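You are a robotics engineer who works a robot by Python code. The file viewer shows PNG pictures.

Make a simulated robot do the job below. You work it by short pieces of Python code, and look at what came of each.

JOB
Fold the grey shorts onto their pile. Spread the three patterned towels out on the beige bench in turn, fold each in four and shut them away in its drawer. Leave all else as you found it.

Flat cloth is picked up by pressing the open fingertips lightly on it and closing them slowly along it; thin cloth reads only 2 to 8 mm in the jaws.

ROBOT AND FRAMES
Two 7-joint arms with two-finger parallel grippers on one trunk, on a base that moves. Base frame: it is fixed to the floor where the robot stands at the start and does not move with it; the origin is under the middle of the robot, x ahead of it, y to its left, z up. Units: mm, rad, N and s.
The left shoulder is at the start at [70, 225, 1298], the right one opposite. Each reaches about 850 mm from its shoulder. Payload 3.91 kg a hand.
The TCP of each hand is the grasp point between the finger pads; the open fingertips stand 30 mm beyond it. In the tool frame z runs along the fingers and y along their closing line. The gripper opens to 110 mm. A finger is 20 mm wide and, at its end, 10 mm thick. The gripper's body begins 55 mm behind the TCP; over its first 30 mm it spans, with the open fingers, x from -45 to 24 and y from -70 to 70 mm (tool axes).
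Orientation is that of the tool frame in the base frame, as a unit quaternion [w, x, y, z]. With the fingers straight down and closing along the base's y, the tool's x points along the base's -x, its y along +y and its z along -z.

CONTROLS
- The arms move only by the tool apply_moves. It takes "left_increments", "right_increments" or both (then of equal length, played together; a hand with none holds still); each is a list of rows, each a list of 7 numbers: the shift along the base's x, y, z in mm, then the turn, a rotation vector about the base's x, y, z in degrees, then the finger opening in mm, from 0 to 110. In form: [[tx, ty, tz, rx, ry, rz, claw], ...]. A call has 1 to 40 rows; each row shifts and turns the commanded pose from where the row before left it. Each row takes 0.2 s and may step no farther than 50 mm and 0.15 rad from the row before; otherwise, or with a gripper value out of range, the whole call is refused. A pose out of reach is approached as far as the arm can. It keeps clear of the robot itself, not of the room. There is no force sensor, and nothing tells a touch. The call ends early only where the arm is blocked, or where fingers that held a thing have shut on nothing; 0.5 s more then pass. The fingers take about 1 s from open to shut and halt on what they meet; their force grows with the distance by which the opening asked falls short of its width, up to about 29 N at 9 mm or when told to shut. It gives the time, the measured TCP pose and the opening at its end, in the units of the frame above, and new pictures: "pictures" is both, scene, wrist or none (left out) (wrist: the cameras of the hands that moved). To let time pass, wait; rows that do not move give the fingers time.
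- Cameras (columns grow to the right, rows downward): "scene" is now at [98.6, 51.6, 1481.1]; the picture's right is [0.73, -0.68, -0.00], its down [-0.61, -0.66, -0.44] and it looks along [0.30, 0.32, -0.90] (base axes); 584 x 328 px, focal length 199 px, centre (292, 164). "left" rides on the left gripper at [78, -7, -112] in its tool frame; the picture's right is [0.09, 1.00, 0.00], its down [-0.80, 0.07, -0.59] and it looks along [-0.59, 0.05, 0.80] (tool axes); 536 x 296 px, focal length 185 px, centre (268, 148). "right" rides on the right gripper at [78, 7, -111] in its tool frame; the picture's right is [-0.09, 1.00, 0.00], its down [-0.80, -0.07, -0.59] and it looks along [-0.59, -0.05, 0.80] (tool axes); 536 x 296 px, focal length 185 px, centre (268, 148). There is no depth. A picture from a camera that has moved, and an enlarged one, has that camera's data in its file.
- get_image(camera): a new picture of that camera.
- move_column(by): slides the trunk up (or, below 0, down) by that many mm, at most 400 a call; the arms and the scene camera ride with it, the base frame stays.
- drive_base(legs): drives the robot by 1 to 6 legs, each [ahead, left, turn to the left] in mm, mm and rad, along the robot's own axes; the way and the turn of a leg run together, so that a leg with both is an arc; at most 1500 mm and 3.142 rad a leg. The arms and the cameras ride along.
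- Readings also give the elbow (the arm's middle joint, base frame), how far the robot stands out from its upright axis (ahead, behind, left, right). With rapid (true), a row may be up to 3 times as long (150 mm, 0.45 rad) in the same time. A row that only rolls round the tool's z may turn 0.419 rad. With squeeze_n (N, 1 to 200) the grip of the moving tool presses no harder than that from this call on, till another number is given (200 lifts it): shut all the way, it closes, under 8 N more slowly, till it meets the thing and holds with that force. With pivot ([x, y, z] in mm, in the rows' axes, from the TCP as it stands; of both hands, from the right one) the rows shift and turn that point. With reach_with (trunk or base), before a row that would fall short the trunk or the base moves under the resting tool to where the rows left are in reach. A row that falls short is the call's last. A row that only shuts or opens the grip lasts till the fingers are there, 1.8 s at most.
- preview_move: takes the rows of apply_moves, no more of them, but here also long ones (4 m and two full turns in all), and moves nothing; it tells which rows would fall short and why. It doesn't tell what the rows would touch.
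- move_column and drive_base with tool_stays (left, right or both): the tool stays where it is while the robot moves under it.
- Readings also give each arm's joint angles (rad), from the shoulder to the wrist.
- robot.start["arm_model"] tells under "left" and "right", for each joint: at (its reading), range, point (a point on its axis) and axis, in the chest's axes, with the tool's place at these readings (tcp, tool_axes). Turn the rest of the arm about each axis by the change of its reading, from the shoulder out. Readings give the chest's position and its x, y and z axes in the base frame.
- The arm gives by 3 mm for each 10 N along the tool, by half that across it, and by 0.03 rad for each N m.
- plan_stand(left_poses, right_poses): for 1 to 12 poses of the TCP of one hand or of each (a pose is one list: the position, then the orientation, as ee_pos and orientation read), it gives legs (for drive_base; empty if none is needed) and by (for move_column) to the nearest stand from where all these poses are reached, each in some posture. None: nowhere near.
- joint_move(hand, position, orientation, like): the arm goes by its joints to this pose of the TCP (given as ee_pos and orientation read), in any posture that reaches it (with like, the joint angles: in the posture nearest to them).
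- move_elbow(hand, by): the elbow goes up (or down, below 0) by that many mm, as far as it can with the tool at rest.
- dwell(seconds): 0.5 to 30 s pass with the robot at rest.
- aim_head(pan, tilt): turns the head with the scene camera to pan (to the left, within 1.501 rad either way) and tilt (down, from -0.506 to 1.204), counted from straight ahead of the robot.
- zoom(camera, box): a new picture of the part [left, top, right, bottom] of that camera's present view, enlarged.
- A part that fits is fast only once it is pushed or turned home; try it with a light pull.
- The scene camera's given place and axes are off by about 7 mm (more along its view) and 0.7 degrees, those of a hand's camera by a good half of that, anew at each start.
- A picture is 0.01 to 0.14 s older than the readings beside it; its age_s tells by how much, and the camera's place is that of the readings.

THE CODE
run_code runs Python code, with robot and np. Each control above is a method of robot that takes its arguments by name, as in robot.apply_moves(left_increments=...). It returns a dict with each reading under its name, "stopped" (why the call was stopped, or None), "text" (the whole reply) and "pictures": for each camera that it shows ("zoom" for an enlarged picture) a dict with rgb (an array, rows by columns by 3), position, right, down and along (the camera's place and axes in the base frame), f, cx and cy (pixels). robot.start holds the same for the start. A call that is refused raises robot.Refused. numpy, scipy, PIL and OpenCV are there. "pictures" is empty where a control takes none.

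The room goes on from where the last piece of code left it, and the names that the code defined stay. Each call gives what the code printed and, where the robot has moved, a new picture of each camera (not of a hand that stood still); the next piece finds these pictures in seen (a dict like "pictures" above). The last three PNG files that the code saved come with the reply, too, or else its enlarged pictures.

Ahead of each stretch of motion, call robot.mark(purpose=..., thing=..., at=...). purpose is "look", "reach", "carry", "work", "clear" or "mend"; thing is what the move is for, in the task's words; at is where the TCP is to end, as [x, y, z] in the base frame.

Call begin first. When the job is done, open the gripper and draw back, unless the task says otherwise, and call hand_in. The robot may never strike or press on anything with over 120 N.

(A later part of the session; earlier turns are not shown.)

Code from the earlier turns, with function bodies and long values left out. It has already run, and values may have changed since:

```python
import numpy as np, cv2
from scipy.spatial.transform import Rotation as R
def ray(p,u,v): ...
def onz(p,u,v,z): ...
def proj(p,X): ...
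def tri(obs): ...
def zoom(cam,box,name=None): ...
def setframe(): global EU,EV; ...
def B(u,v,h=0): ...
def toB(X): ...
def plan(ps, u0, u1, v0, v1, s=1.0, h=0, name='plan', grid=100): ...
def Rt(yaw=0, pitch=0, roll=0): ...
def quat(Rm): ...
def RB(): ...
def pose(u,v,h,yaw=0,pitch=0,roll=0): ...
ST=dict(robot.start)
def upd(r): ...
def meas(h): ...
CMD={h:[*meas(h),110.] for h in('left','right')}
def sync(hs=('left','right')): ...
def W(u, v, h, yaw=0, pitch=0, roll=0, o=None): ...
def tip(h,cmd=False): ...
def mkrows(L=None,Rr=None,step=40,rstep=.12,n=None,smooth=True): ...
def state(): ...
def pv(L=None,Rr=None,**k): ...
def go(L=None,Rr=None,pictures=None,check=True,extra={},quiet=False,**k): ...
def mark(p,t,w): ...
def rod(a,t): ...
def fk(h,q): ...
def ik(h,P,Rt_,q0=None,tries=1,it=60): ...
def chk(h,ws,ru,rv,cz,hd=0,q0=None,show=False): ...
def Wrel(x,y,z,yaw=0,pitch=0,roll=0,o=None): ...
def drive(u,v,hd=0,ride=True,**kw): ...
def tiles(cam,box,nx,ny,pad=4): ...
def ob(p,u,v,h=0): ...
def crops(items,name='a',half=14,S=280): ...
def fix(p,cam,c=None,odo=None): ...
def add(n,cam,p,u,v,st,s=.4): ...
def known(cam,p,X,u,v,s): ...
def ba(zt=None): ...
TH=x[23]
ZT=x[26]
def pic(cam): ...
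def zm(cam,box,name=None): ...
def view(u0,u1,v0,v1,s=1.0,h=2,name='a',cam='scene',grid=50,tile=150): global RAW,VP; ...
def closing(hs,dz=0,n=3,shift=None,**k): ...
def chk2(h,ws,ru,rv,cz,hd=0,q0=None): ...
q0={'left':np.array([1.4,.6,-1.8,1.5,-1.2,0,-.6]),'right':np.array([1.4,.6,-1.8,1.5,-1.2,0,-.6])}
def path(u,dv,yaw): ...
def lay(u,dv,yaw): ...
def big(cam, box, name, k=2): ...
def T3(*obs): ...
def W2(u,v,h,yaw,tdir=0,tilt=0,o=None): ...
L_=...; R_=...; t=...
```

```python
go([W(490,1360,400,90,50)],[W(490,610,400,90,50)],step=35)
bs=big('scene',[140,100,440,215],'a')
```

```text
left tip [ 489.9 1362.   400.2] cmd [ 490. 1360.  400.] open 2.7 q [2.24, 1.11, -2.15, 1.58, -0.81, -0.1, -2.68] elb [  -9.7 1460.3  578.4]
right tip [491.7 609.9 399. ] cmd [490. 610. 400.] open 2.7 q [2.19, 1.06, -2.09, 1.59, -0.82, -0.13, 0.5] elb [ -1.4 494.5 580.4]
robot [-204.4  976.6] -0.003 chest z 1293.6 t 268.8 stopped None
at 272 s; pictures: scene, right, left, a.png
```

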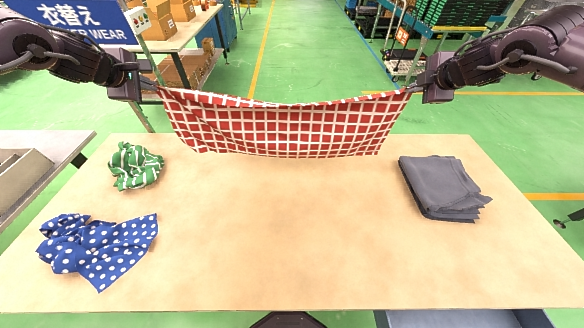

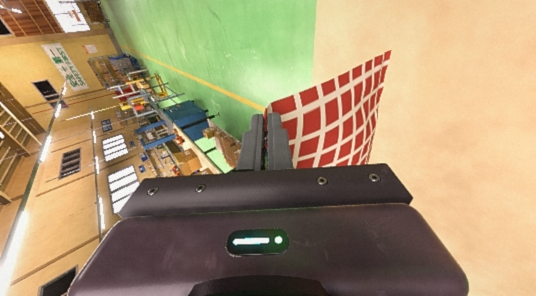

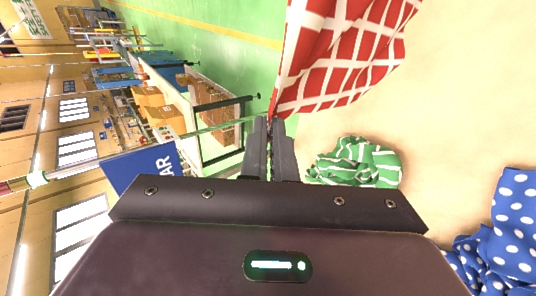

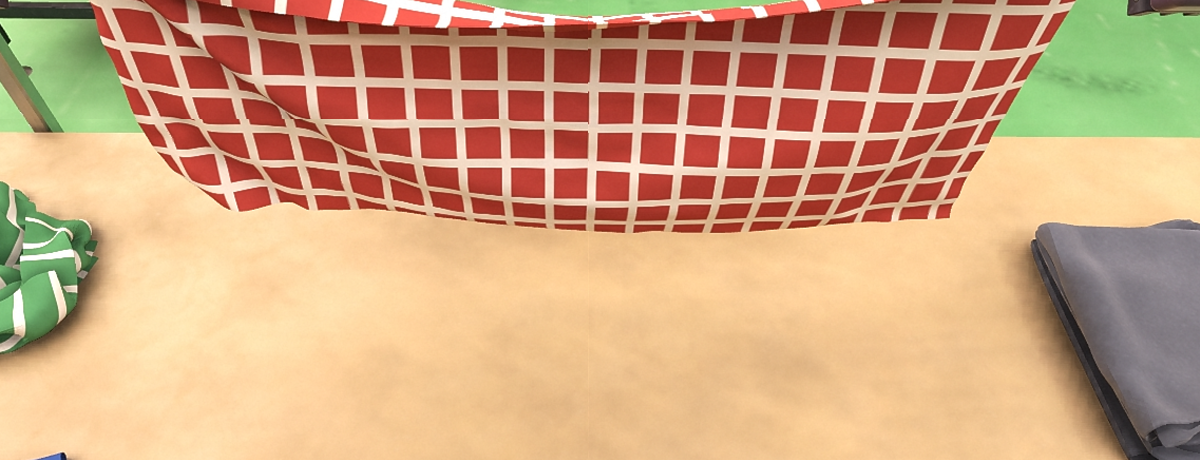

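```python
go([W(495,1370,385,90,48)],[W(495,600,385,90,48)],step=8)
bs=big('scene',[140,80,440,180],'a');lb=big('left',[240,0,450,150],'b')
```

```text
left tip [ 495.4 1371.1  385. ] cmd [ 495. 1370.  385.] open 2.7 q [2.21, 1.1, -2.16, 1.53, -0.8, -0.07, -2.7] elb [  -2.9 1458.2  577.4]
right tip [496.8 599.6 383.6] cmd [495. 600. 385.] open 2.7 q [2.16, 1.05, -2.1, 1.54, -0.82, -0.1, 0.48] elb [  5.2 497.4 578.4]
robot [-204.4  976.6] -0.003 chest z 1293.6 t 272.6 stopped None
at 275 s; pictures: scene, right, left, a.png, b.png
```

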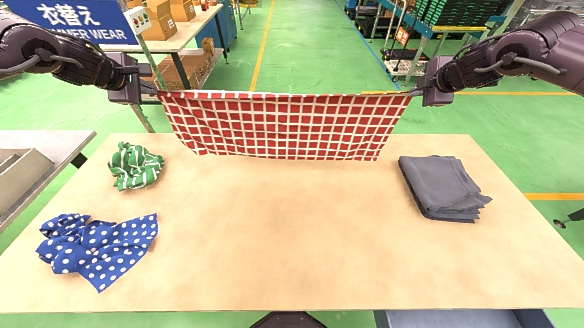

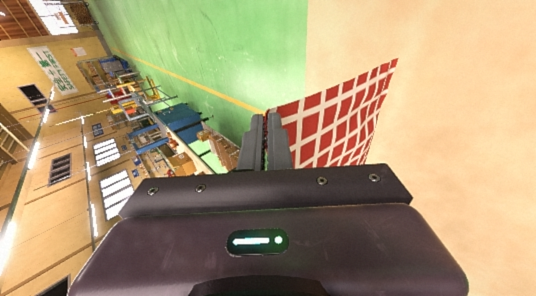

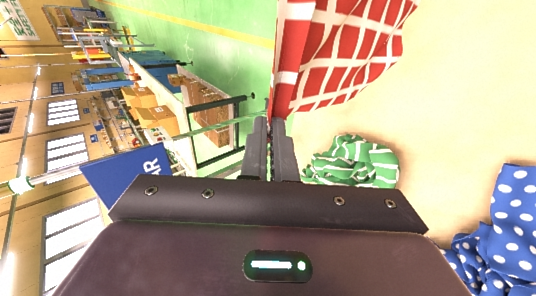

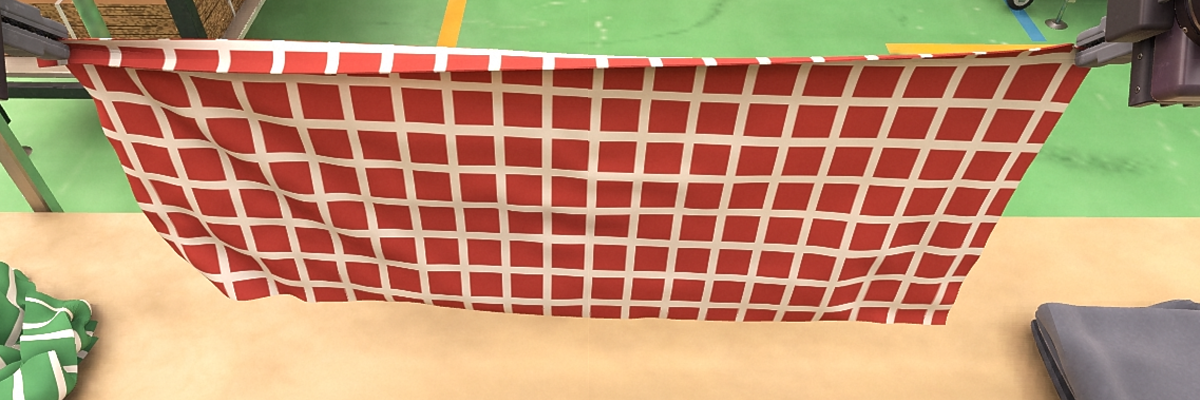

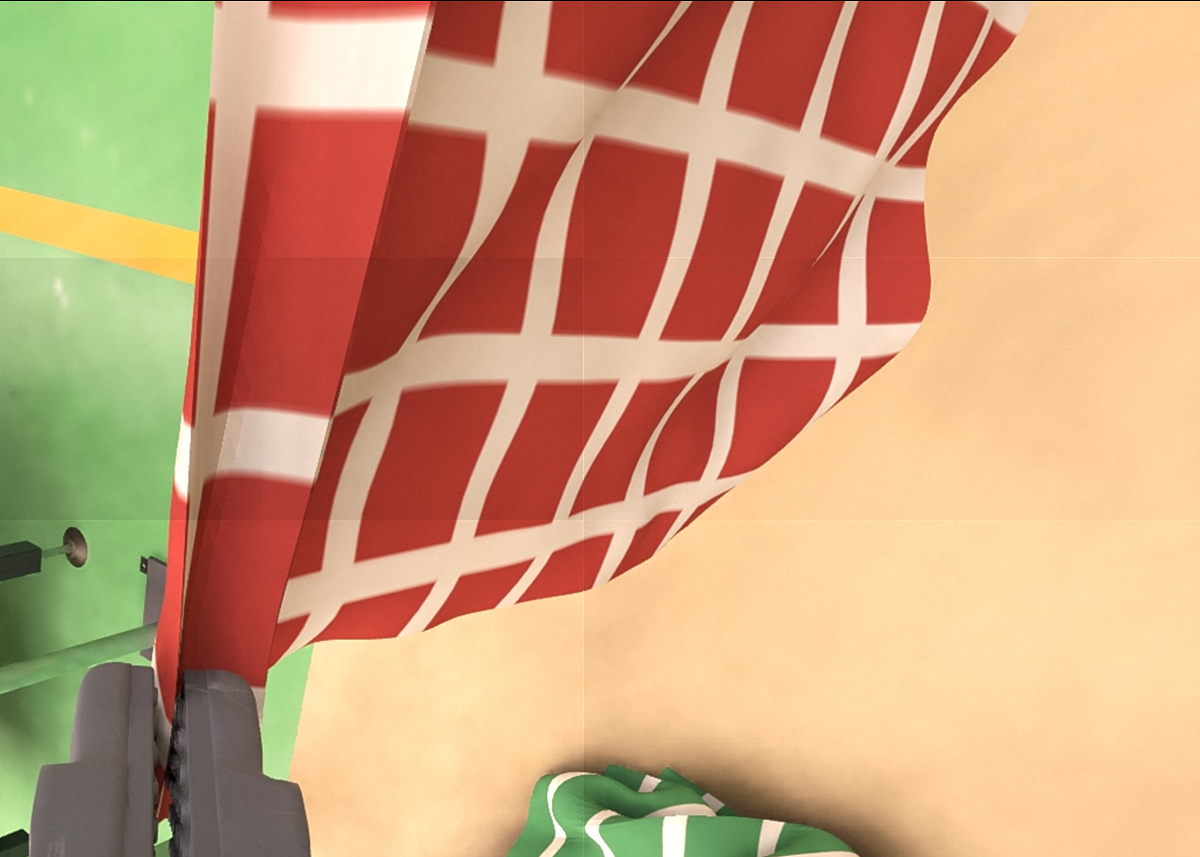

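```python
def layT(v,pts,yaw=90): return [W(u,v,h,yaw,p) for u,h,p in pts]
pts=[(505,340,48),(440,250,46),(320,135,42),(200,55,38),(142,28,35)]
L_=layT(1370,pts);R_=layT(600,pts)
t=pv(L_,R_,step=35)
if 'fall short' not in t:
    go(L_,R_,step=35);upd(robot.aim_head(pan=0,tilt=1.1));view(50,600,520,1450,s=1.4,h=2);lb=zm('left',[170,0,400,170],'b')
```

```text
18 rows: left hand would fall short: row 13 (row 13: joint 7 at its end (1 is at the shoulder); short by 29.0 mm and 0.017 rad; another posture of the arm reaches the last pose; with reach_with the robot looks for a place from which the rows are in reach)
at 275 s; pictures: scene
```

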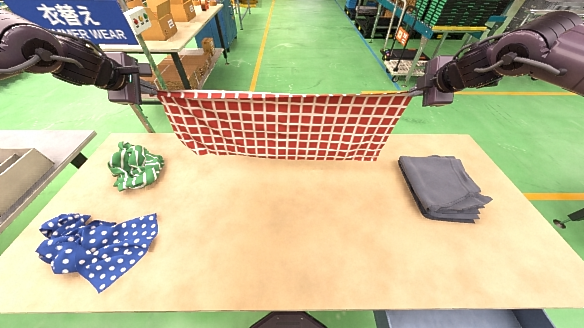

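```python
for ps,yl in(((46,38,28,24,25),90),((46,38,28,24,25),100),((44,32,20,15,20),105)):
    pts=[(u,h,p) for (u,h),p in zip([(505,340),(440,250),(320,135),(200,55),(142,28)],ps)]
    L_=layT(1370,pts,yl);R_=layT(600,pts)
    t=pv(L_,R_,step=35)
    if 'fall short' not in t:
        print(ps,yl);go(L_,R_,step=35);upd(robot.aim_head(pan=0,tilt=1.1));view(50,600,520,1450,s=1.4,h=2);lb=zm('left',[170,0,400,170],'b');break
```

```text
18 rows: every row is in reach
(46, 38, 28, 24, 25) 90
left tip [ 141.8 1370.6   28.3] cmd [ 142. 1370.   28.] open 2.7 q [0.21, 1.69, -1.18, 2.1, -0.18, -0.41, -3.02] elb [-127.8 1499.5  515.4]
right tip [142.2 600.2  27.3] cmd [142. 600.  28.] open 2.7 q [1.33, 1.65, -2.22, 2.12, -0.28, -0.48, 0.08] elb [-148.   449.2  487.4]
robot [-204.4  976.6] -0.003 chest z 1296.0 t 279.9 stopped None
at 281 s; pictures: scene, right, left, a.png, b.png
```

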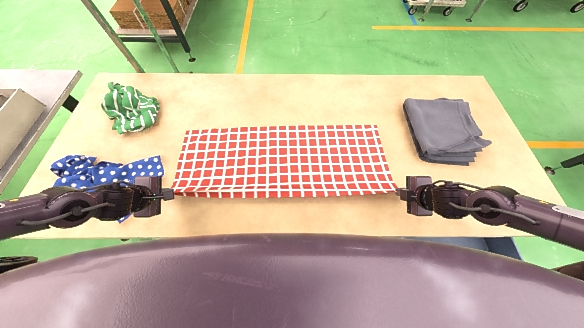

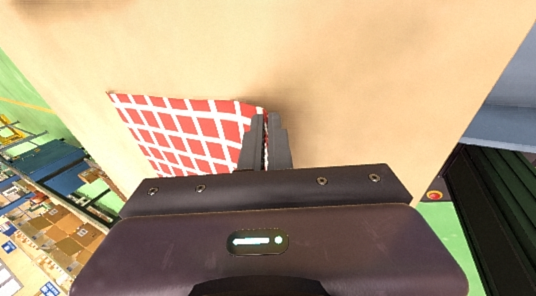

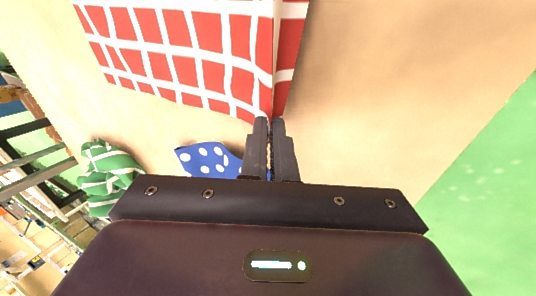

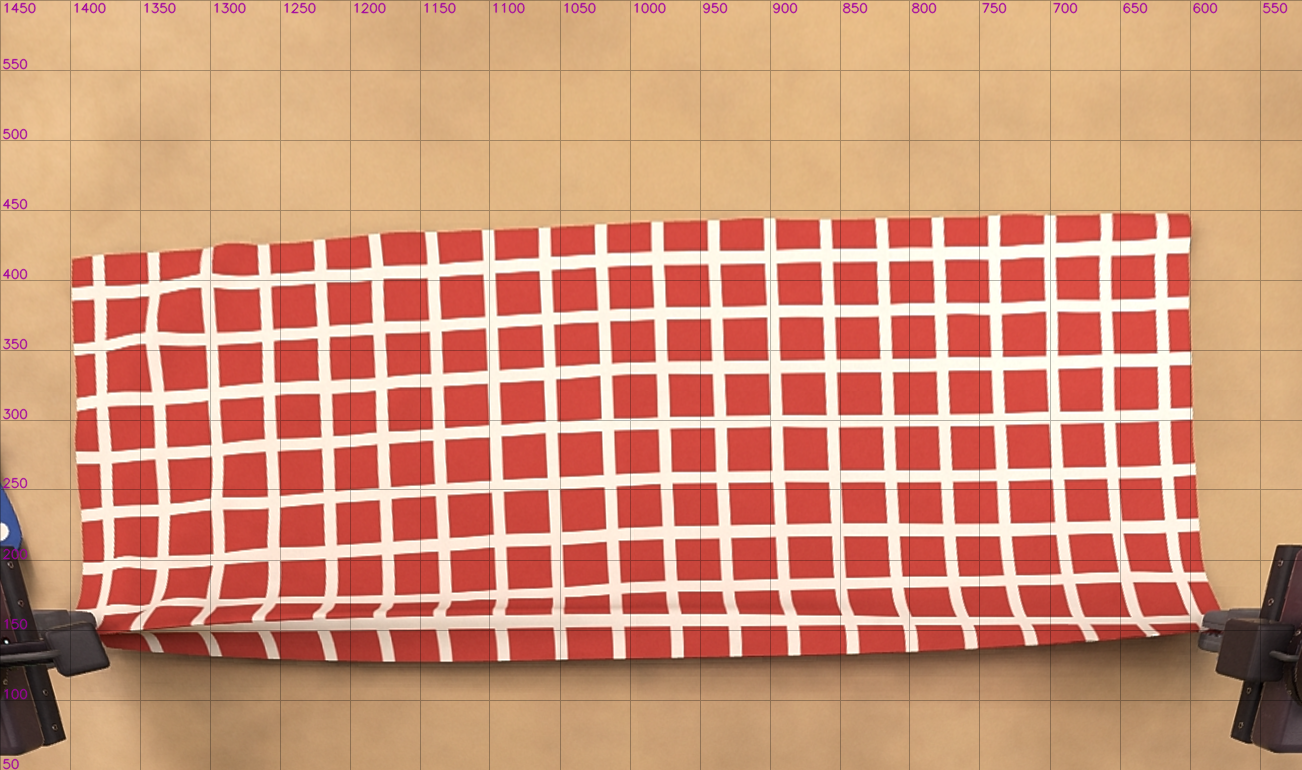

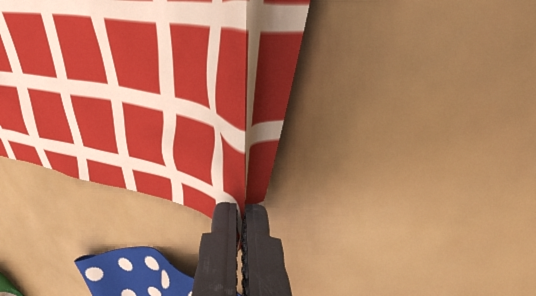

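```python
mark('clear','red checked towel',W(60,1370,100,110,15))
L_=[W(136,1370,9,92,25),W(134,1370,9,92,25,0,14),W(122,1372,16,94,22,0,40),W(110,1380,90,120,12,0,42)]
R_=[W(134,600,8,90,25),W(132,600,8,90,25,0,14),W(120,598,16,90,22,0,40),W(100,590,90,110,12,0,42)]
go(L_,R_,n=[2,1,3,None])
upd(robot.dwell(seconds=1.0))
view(50,500,520,1450,s=1.4,h=2);
```

```text
left tip [ 110.6 1380.6   90.9] cmd [ 110. 1380.   90.] open 40.3 q [0.19, 1.88, -0.9, 2.23, -0.63, -0.23, -2.22] elb [-133.4 1490.3  573.4]
right tip [100.  589.4  89.6] cmd [100. 590.  90.] open 40.0 q [1.34, 1.79, -1.87, 2.26, -0.91, -0.35, -0.04] elb [-186.9  452.8  501.4]
robot [-204.4  976.6] -0.003 chest z 1294.1 t 284.2 stopped None
at 285 s; pictures: scene, right, left, a.png
```

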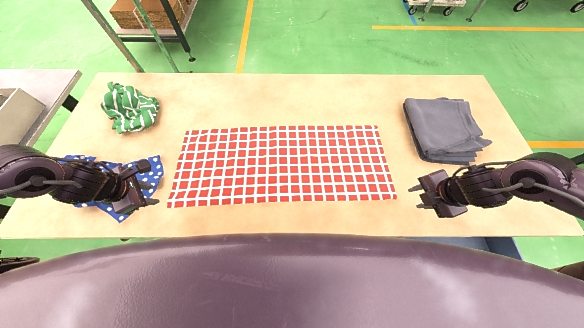

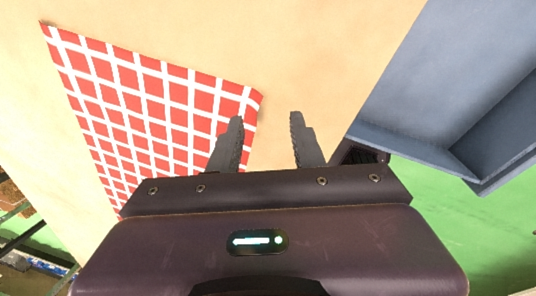

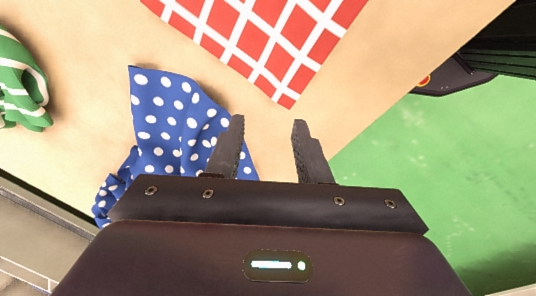

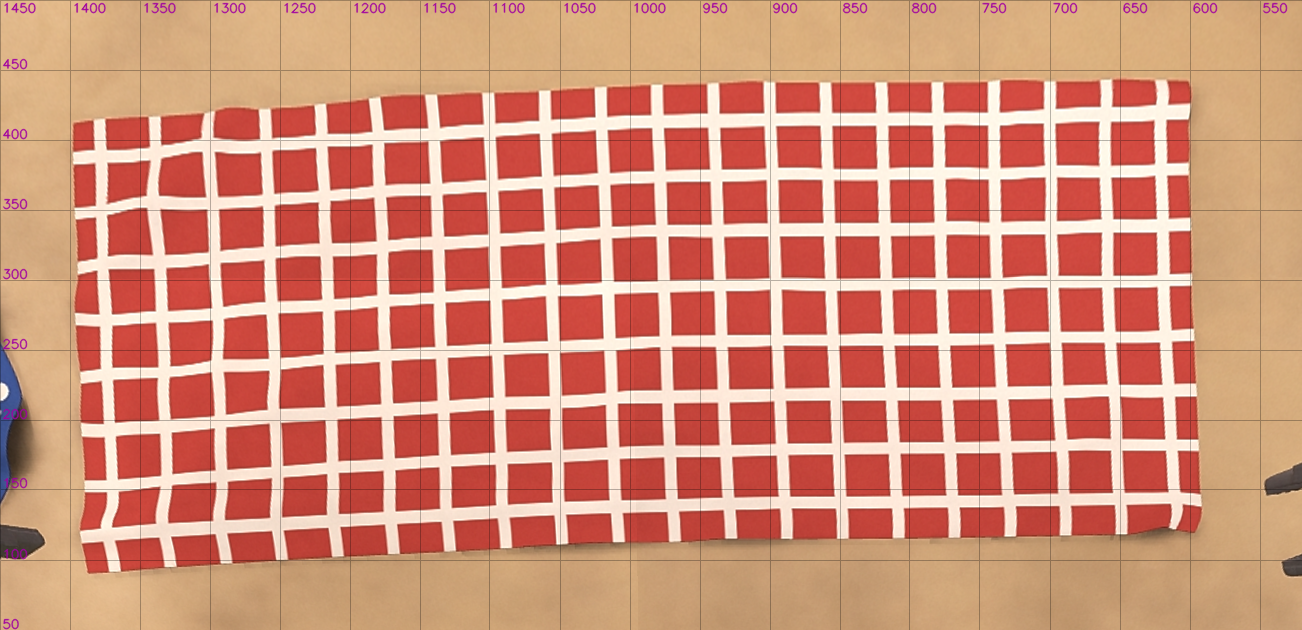

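```python
def pre(w,ru,rv,hd):
    X,Y,a=ST['robot x, y, heading'];c=B(ru,rv);c[2]=0
    Rz=R.from_euler('z',a-(TH+hd)).as_matrix()
    return (np.array([X,Y,0])+Rz@(w[0]-c),Rz@w[1],w[2])
HD=-.35;st=(-140,1420,HD)
gl=W(395,1374,70,182,0,0,36);gr=W(109,1365,70,182,0,0,36)
for h,ws in(('left',[gl,W(395,1374,1,182),W(398,1320,140,182)]),('right',[gr,W(109,1365,1,182),W(112,1312,140,182)])): print(h,chk2(h,ws,*st[:2],1294,HD,q0=q0[h]))
for h,ws in(('left',[W(425,760,140,180),W(425,648,12,180,0,15)]),('right',[W(135,755,140,180),W(135,642,12,180,0,15)])): print(h,chk2(h,ws,-110,860,1294,HD,q0=q0[h]))
mark('reach','red checked towel',gl)
pl,pr_=pre(gl,*st),pre(gr,*st)
L_=[(0.5*(CMD['left'][0]+pl[0])+[0,0,30],None,None),pl];L_=[pl];R_=[pr_]
t=pv(L_,R_,rstep=.14)
if 'fall short' not in t:
    go(L_,R_,rstep=.14);drive(*st)
```

```text
left [(0, [1.5, 0.5, -1.9, 1.4, -1.2, -0.0, -0.3]), (0, [1.2, 0.4, -1.7, 1.2, -1.2, -0.2, -0.4]), (0, [1.7, 0.3, -2.0, 1.3, -1.2, 0.2, -0.1])]
right [(0, [1.5, -0.0, -2.0, 2.0, -1.2, -0.2, 0.0]), (0, [1.2, 0.0, -2.0, 1.8, -1.2, -0.4, -0.2]), (0, [1.8, 0.2, -2.0, 2.2, -1.1, -0.0, 0.0])]
left [(0, [1.7, 0.3, -2.0, 1.4, -1.2, 0.2, -0.2]), (35, [1.4, -0.4, -2.5, 0.6, -1.0, 0.6, -0.1])]
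right [(0, [1.8, 0.2, -2.0, 2.2, -1.1, -0.0, 0.1]), (0, [1.0, 0.9, -1.6, 2.0, -1.1, -0.3, -1.0])]
12 rows: every row is in reach
left tip [ 315. 1116.   71.] cmd [ 314.4 1115.1   70. ] open 37.2 q [1.35, 0.51, -1.66, 1.38, -1.35, -0.16, -0.32] elb [ 132.1 1326.9  434.4]
right tip [  48.9 1008.6   69.9] cmd [  48.4 1009.5   70. ] open 37.1 q [1.48, 0.01, -1.97, 1.98, -1.24, -0.25, -0.01] elb [161.9 765.  459.4]
robot [-204.4  976.6] -0.003 chest z 1294.2 t 288.8 stopped None
left tip [ 398.2 1385.8   70.8] cmd [ 398.2 1385.8   70.8] open 37.2 q [1.35, 0.51, -1.66, 1.38, -1.34, -0.16, -0.32] elb [ 295.4 1645.1  434.4]
right tip [ 111.4 1372.9   69.9] cmd [ 111.4 1372.9   69.9] open 37.1 q [1.48, 0.01, -1.97, 1.98, -1.24, -0.25, -0.01] elb [ 136.2 1105.1  459.4]
robot [-141.1 1426. ] -0.347 chest z 1294.2 t 292.3 stopped None
at 292 s; pictures: scene, right, left
```

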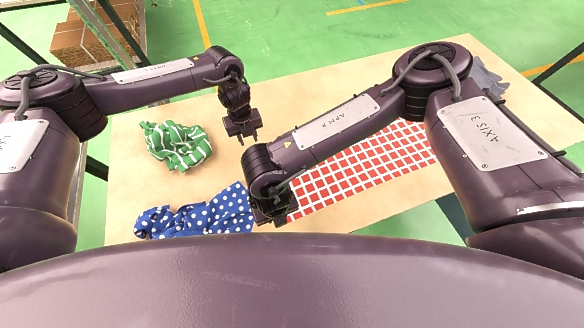

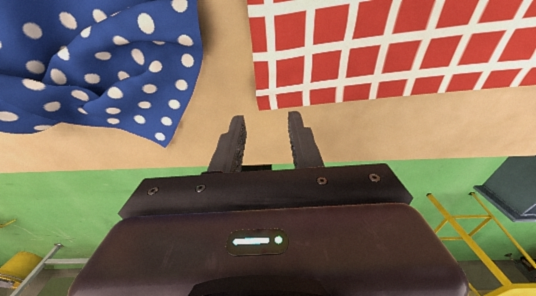

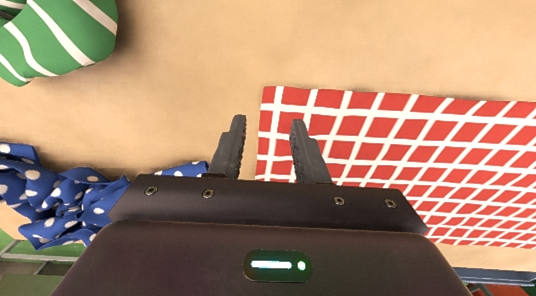

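```python
lp,rp=pic('left'),pic('right')
cf=toB(onz(lp,263.5,86,ZT+3));cn=toB(onz(rp,258.5,110.5,ZT+3));print(cf,cn)
def pinch(L=None,Rr=None,h0=0.8,shift=None):
    # L,Rr: (u,v,yaw,opening[,pitch]) ; press both fingertips on the cloth and close along it
    ws={}
    for h,a in(('left',L),('right',Rr)):
        if a:
            p=a[4] if len(a)>4 else 0;hh=h0[h] if isinstance(h0,dict) else h0
            hh+=8*np.sin(np.radians(abs(p)))
            ws[h]=[W(a[0],a[1],hh+9,a[2],p,0,a[3]),W(a[0],a[1],hh,a[2],p,0,a[3])]
    go(ws.get('left'),ws.get('right'),step=[30,5],quiet=True)
    sh={h:(CMD[h][1][:,1]*0+np.array([0,0,0.])) for h in ws}
    # a slight slide along the ridge keeps the rows flowing
    for h in ws:
        x=CMD[h][1][:,0].copy();x[2]=0;sh[h]=x/np.linalg.norm(x)*0
    rows={h+'_increments':[[0,0,(-1)**i*1.05,0,0,0,float(o)] for i,o in enumerate(np.linspace(CMD[h][2],0,5)[1:])] for h in ws}
    for h in ws:
        for i,r_ in enumerate(rows[h+'_increments']): r_[2]=0.
    return ws
assert abs(cf[0]-412)<6 and abs(cf[1]-1398)<6 and abs(cn[0]-91)<6 and abs(cn[1]-1388)<6
def pinch(L=None,Rr=None,h0=0.8):
    ws={}
    for h,a in(('left',L),('right',Rr)):
        if a:
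            p=a[4] if len(a)>4 else 0;hh=(h0[h] if isinstance(h0,dict) else h0)+8*np.sin(np.radians(abs(p)))
            ws[h]=[W(a[0],a[1],hh+9,a[2],p,0,a[3]),W(a[0],a[1],hh,a[2],p,0,a[3])]
    go(ws.get('left'),ws.get('right'),step=[30,5],quiet=True)
    upd(robot.apply_moves(**{h+'_increments':[[0,0,0,0,0,0,0]] for h in ws},squeeze_n=6))
    r=upd(robot.apply_moves(**{h+'_increments':[[0,0,0,0,0,0,0]] for h in ws},squeeze_n=200))
    for h in ws: CMD[h][2]=0.
    state()
pinch((cf[0]-16,cf[1]-24,182,36),(cn[0]+17,cn[1]-23,182,36))
zm('left',[200,70,340,160],'a');zm('right',[200,70,340,160],'b');
```

```text
[ 411.8 1392.7    3. ] [  92.7 1382.7    3. ]
left tip [ 395.5 1366.7    3.1] cmd [ 395.8 1368.7    0.8] open 2.4 q [1.28, 0.39, -1.77, 1.19, -1.18, -0.14, -0.39] elb [ 290.7 1611.4  409.4]
right tip [ 110.  1359.4    3. ] cmd [ 109.7 1359.7    0.8] open 3.1 q [1.36, 0.02, -2.11, 1.85, -1.1, -0.35, -0.15] elb [ 127.5 1101.5  423.4]
robot [-141.1 1426.2] -0.347 chest z 1294.5 t 298.1 stopped None
at 298 s; pictures: scene, right, left, a.png, b.png
```

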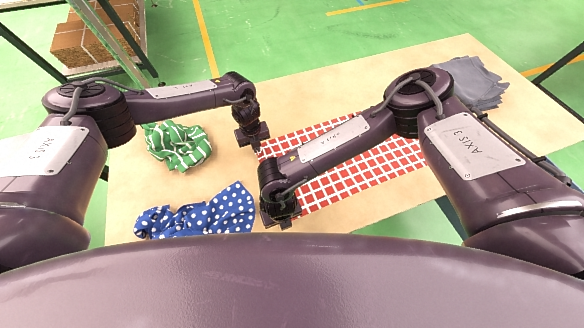

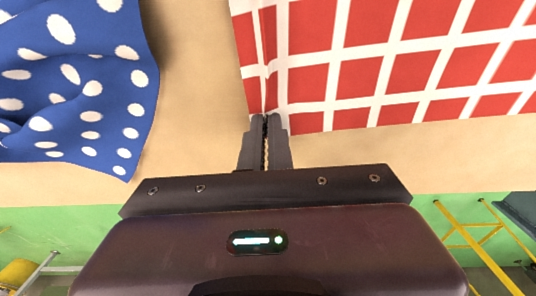

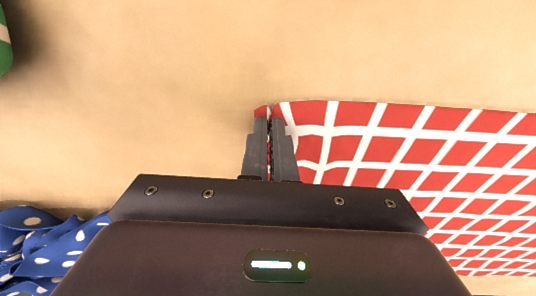

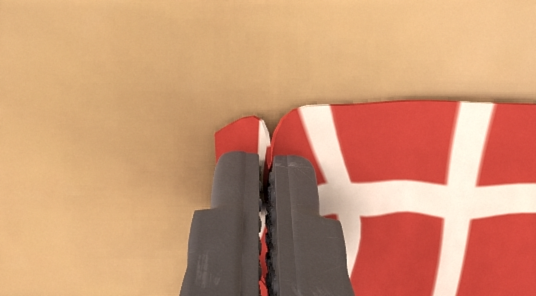

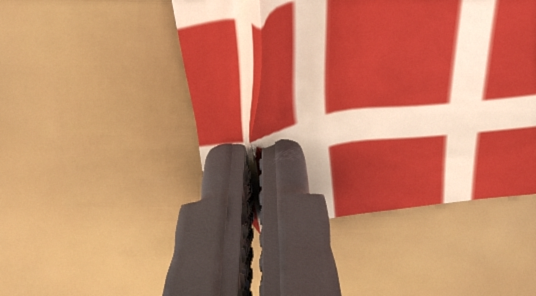

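```python
print(chk2('left',[W(425,642,12,180,0,8)],-90,825,1294,HD),chk2('right',[W(137,638,12,180,0,15)],-90,825,1294,HD))
mark('work','red checked towel',W(425,642,12,180,0,8))
go([W(393,1358,50,182),W(380,1320,135,181)],[W(107,1351,50,182),W(93,1313,135,181)],step=30,quiet=True)
drive(-90,830,HD)
```

```text
[(0, [1.3, -0.3, -2.1, 0.4, -1.3, 0.2, -0.4])] [(0, [0.9, 0.9, -1.6, 2.1, -1.1, -0.4, -0.9])]
left tip [428.7 710.6 135. ] cmd [428.7 710.6 135. ] open 2.2 q [1.62, 0.33, -1.87, 1.4, -1.3, 0.1, -0.12] elb [354.6 981.  505.4]
right tip [141.7 708.2 134.7] cmd [141.7 708.2 134.7] open 2.7 q [1.69, 0.22, -1.92, 2.27, -1.25, -0.13, 0.07] elb [156.8 440.4 523.4]
robot [-88.3 826.7] -0.362 chest z 1294.2 t 304.4 stopped None
at 304 s; pictures: scene, right, left
```

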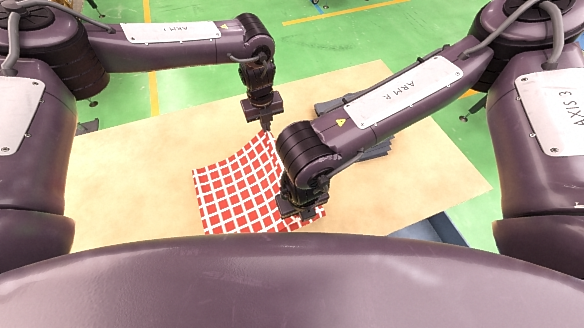

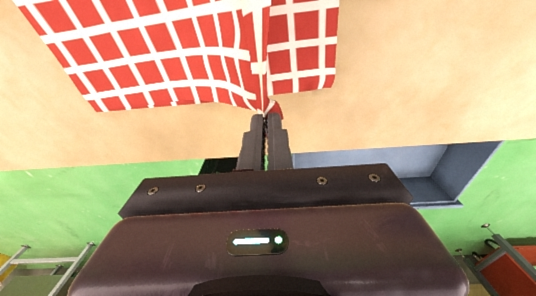

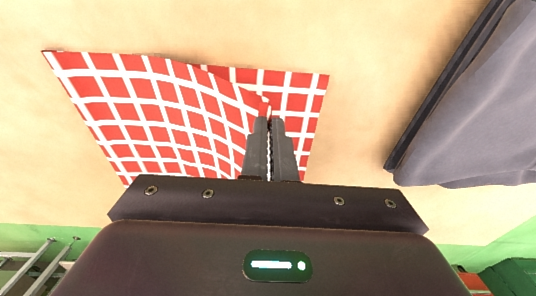

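```python
lp,rp=pic('left'),pic('right')
print('far end',toB(onz(lp,329,75.5,ZT+3)),'far fold',toB(onz(lp,41,51,ZT+6)),'near end',toB(onz(rp,334,86,ZT+3)),'near fold',toB(onz(rp,96,112,ZT+6)))
zm('right',[170,0,380,130],'b');
```

```text
far end [444.1 624.7   3. ] far fold [ 442.  1005.3    6. ] near end [123.9 608.6   3. ] near fold [113.7 985.5   6. ]
at 304 s; pictures: b.png
```

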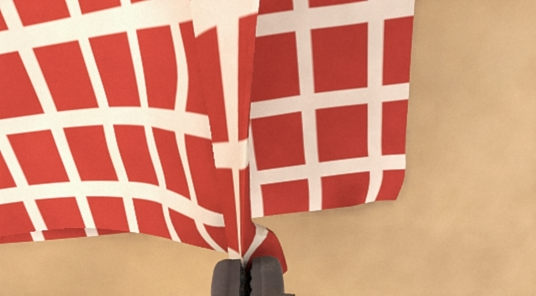

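```python
view(80,480,560,1060,s=2,h=4,name='a');view(250,480,560,1060,s=2,h=4,name='b',cam='left',tile=250);view(80,280,560,1060,s=2,h=4,name='c',cam='right',tile=250);
```

```text
at 304 s; pictures: a.png, b.png, c.png
```

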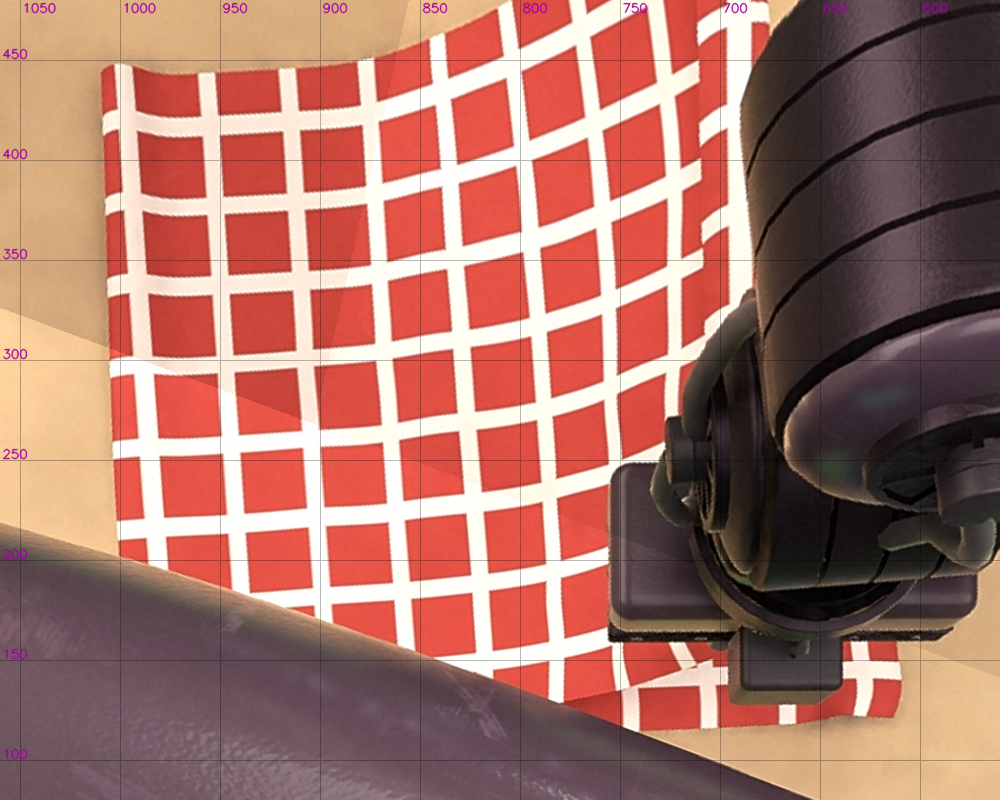

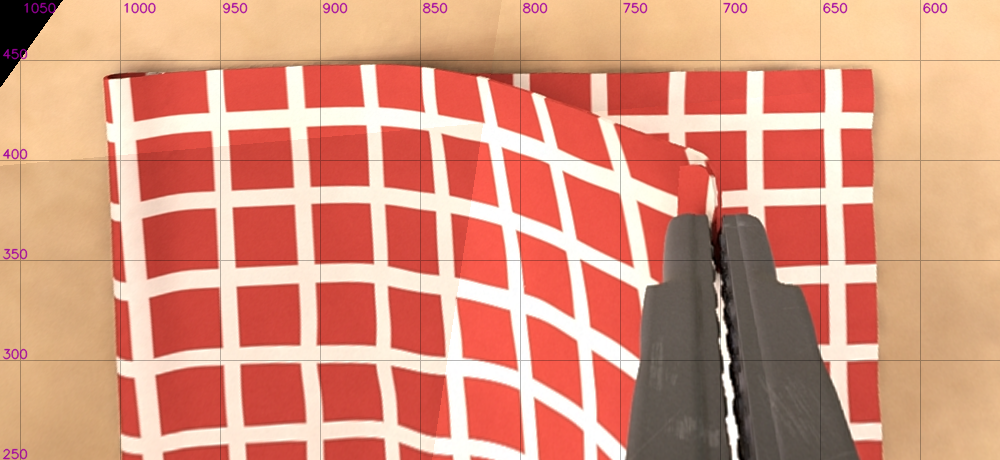

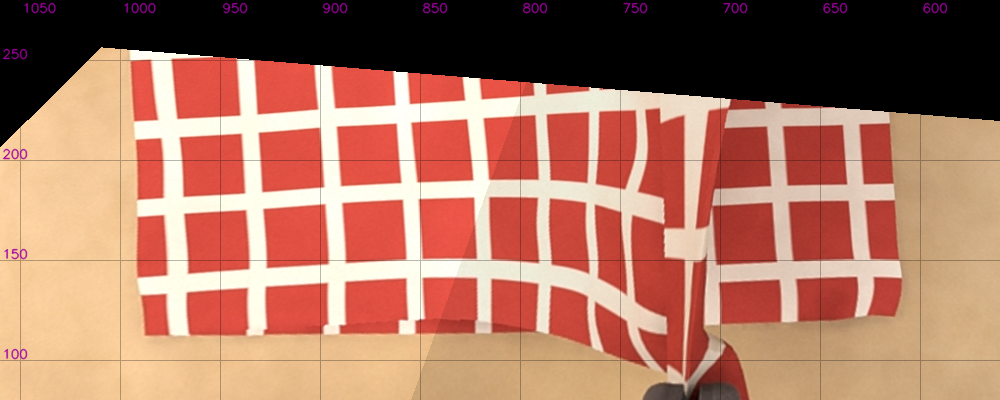

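```python
L_=[W(428,682,70,182,0,5),W(428,660,11,182,0,8)];R_=[W(140,668,70,182,0,10),W(141,644,11,182,0,15)]
go(L_,R_,step=30,quiet=True)
mark('clear','red checked towel',W(400,640,90,180))
L_=[W(428,657,9,182,0,7,16),W(428,622,9,182,0,0,30),W(420,625,80,182,0,-5,36)];R_=[W(141,641,9,182,0,14,16),W(141,606,9,182,0,8,30),W(141,590,80,170,0,0,36)]
go(L_,R_,n=[2,3,None])
view(250,480,560,1060,s=2,h=4,name='b',cam='left',tile=250);view(80,280,560,1060,s=2,h=4,name='c',cam='right',tile=250);
```

```text
left tip [420.  626.7  79.4] cmd [420. 625.  80.] open 34.2 q [1.51, 0.09, -1.92, 1.13, -1.14, 0.1, -0.11] elb [339.2 913.6 470.4]
right tip [141.4 591.3  80.2] cmd [141. 590.  80.] open 36.7 q [1.57, 0.67, -2.08, 2.25, -1.17, -0.31, -0.24] elb [ 65.8 340.1 487.4]
robot [-88.3 826.5] -0.362 chest z 1294.6 t 310.0 stopped None
at 310 s; pictures: scene, right, left, b.png, c.png
```

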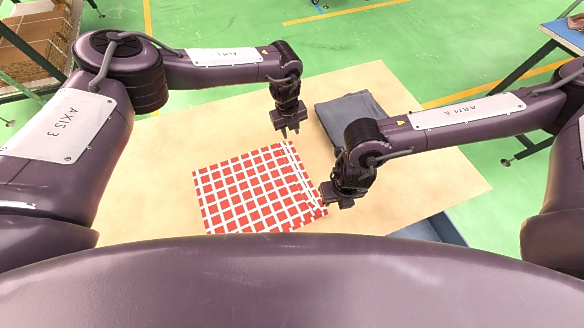

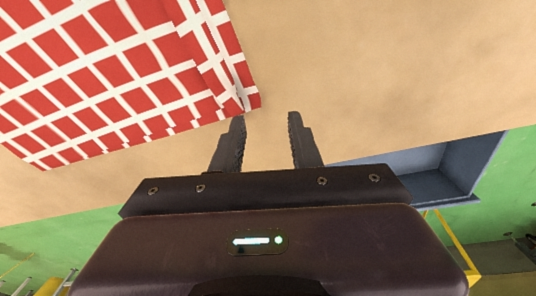

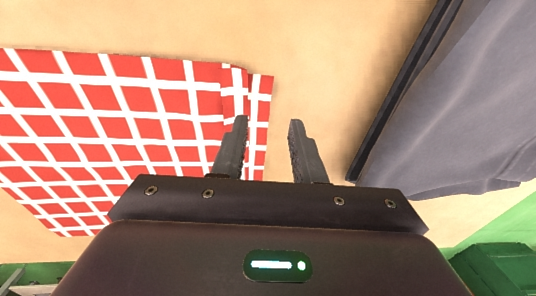

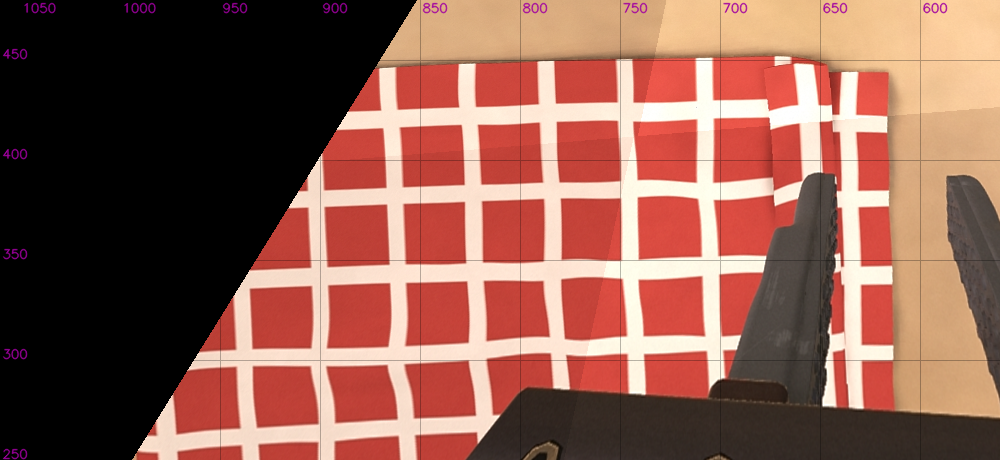

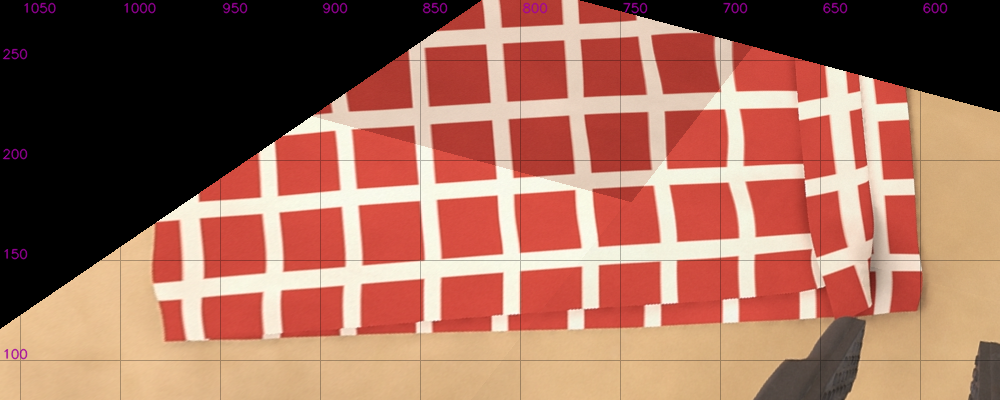

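```python
mark('mend','red checked towel',W(392,600,6,180))
L_=[W(392,668,40,182,0,0,36),W(392,668,12,182),W(392,666,4.4,182),W(392,625,4.6,182),W(392,596,7,182),W(392,592,70,182)]
R_=[W(168,648,40,182,0,0,36),W(168,648,12,182),W(168,646,4.2,182),W(168,606,4.4,182),W(168,578,7,182),W(168,574,70,182)]
go(L_,R_,step=[40,30,8,14,14,35],smooth=False)
view(250,480,560,860,s=2,h=4,name='b',cam='left',tile=250);view(80,280,560,860,s=2,h=4,name='c',cam='right',tile=250);
```

```text
left tip [391.9 592.7  68.9] cmd [392. 592.  70.] open 37.1 q [1.46, -0.12, -1.93, 0.91, -1.23, 0.12, -0.1] elb [310.3 856.6 458.4]
right tip [168.4 574.3  70.4] cmd [168. 574.  70.] open 36.7 q [1.61, 0.67, -2.13, 2.15, -1.09, -0.26, -0.56] elb [ 67.  340.9 497.4]
robot [-88.3 826.5] -0.362 chest z 1295.7 t 313.3 stopped None
at 313 s; pictures: scene, right, left, b.png, c.png
```

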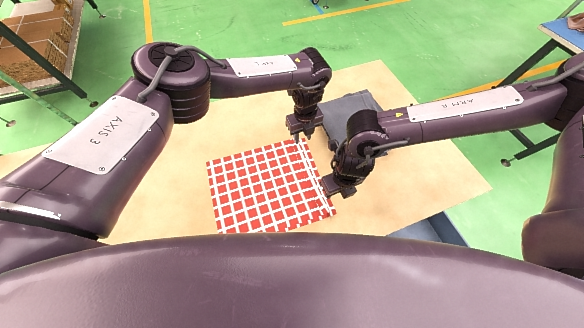

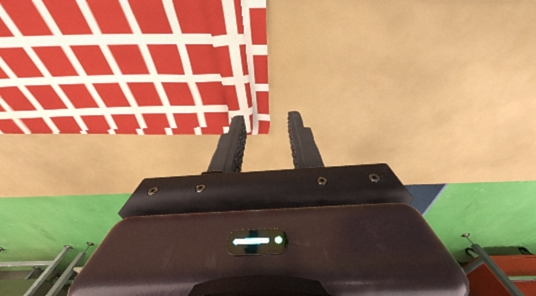

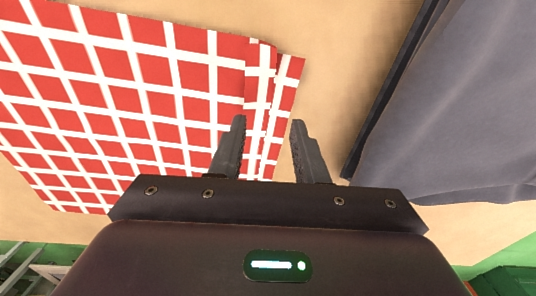

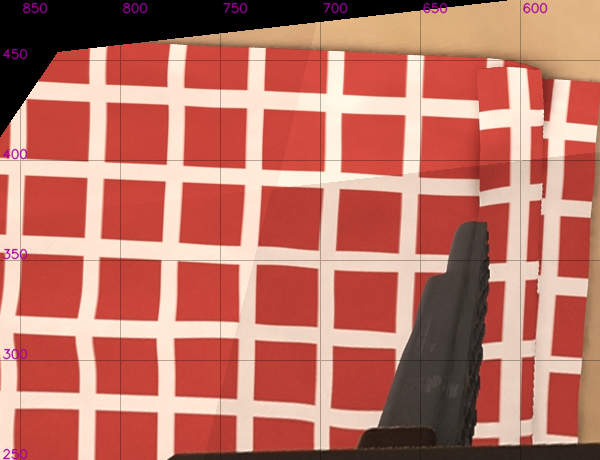

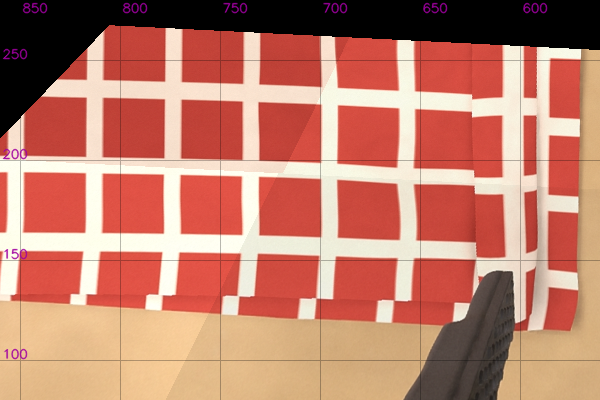

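```python
L_=[W(425,614,30,180,0,-1.5,28),W(425,614,12,180,0,-1.5),W(425,614,5,180,0,-1.5)]
R_=[W(155,616,30,179,0,-1.5,28),W(155,616,12,179,0,-1.5),W(155,616,4.5,179,0,-1.5)]
go(L_,R_,step=[40,30,6])
zm('left',[200,70,340,160],'a')
closing(['left','right'],n=4,shift={'left':-9*EV,'right':-9*EV})
zm('left',[200,70,340,160],'b');zm('right',[200,70,340,160],'c');
```

```text
left tip [425.3 615.    4.7] cmd [425. 614.   5.] open 28.1 q [1.34, -0.13, -2.02, 0.73, -1.09, 0.15, -0.27] elb [303.4 857.8 421.4]
right tip [155.7 617.1   5.2] cmd [155.  616.    4.5] open 27.9 q [1.42, 0.47, -2.17, 2.01, -1.03, -0.41, -0.43] elb [107.  379.8 444.4]
robot [-88.3 826.5] -0.362 chest z 1295.8 t 314.7 stopped None
left tip [425.  605.3   5. ] cmd [425. 605.   5.] open 2.0 q [1.33, -0.18, -2.04, 0.65, -1.1, 0.18, -0.29] elb [294.1 845.1 418.4]
right tip [155.9 607.7   5.5] cmd [155.  607.    4.5] open 1.9 q [1.45, 0.49, -2.19, 2.02, -1.01, -0.39, -0.45] elb [104.4 376.2 450.4]
robot [-88.3 826.5] -0.362 chest z 1294.1 t 316.0 stopped None
at 316 s; pictures: scene, right, left, a.png, b.png, c.png
```

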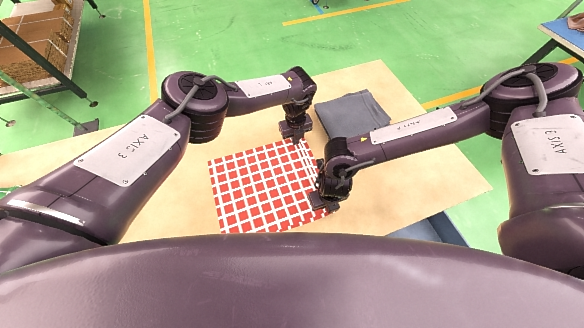

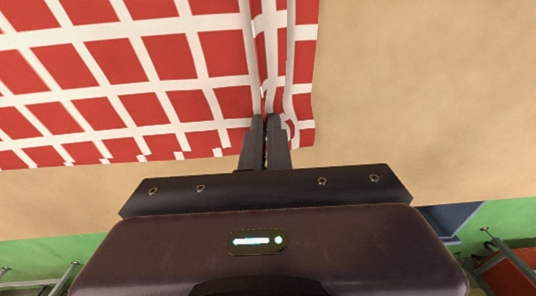

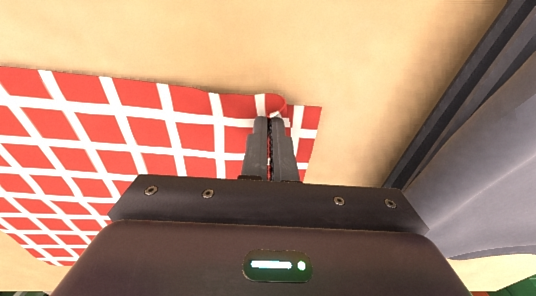

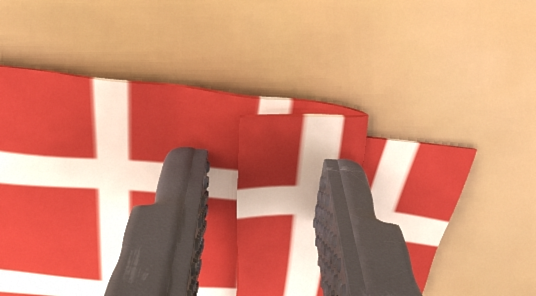

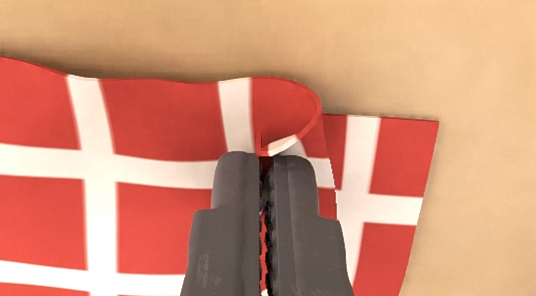

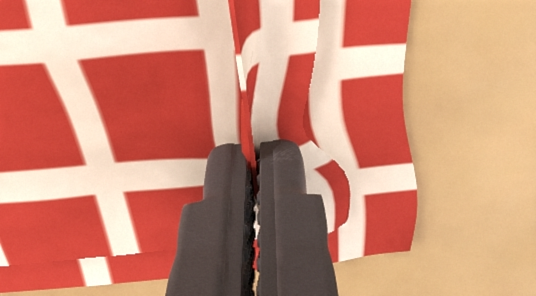

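```python
L_=[W(425,603,32,180,0,0),W(423,580,22,180,0,3),W(422,576,9,180,0,3)]
R_=[W(155,606,32,179,0,5),W(150,588,22,179,0,12),W(148,586,9,179,0,15)]
go(L_,R_,step=14,quiet=True)
mark('clear','red checked towel',W(400,600,90,180))
L_=[W(422,574,9,180,0,2,16),W(422,554,11,180,0,-4,26),W(410,580,90,180,0,-5,36)];R_=[W(148,584,9,179,0,14,16),W(148,562,11,179,0,8,26),W(150,550,90,165,0,0,36)]
go(L_,R_,n=[2,2,None])
view(250,480,530,860,s=2,h=4,name='b',cam='left',tile=250);view(80,280,530,860,s=2,h=4,name='c',cam='right',tile=250);
```

```text
left tip [410.1 581.3  89.9] cmd [410. 580.  90.] open 36.4 q [1.54, -0.07, -1.98, 0.98, -1.12, 0.2, -0.1] elb [320.5 869.1 479.4]
right tip [150.4 550.6  90.5] cmd [150. 550.  90.] open 36.0 q [1.61, 0.83, -2.06, 2.24, -1.18, -0.26, -0.31] elb [ 26.5 317.3 494.4]
robot [-88.3 826.5] -0.362 chest z 1294.6 t 324.7 stopped None
at 325 s; pictures: scene, right, left, b.png, c.png
```

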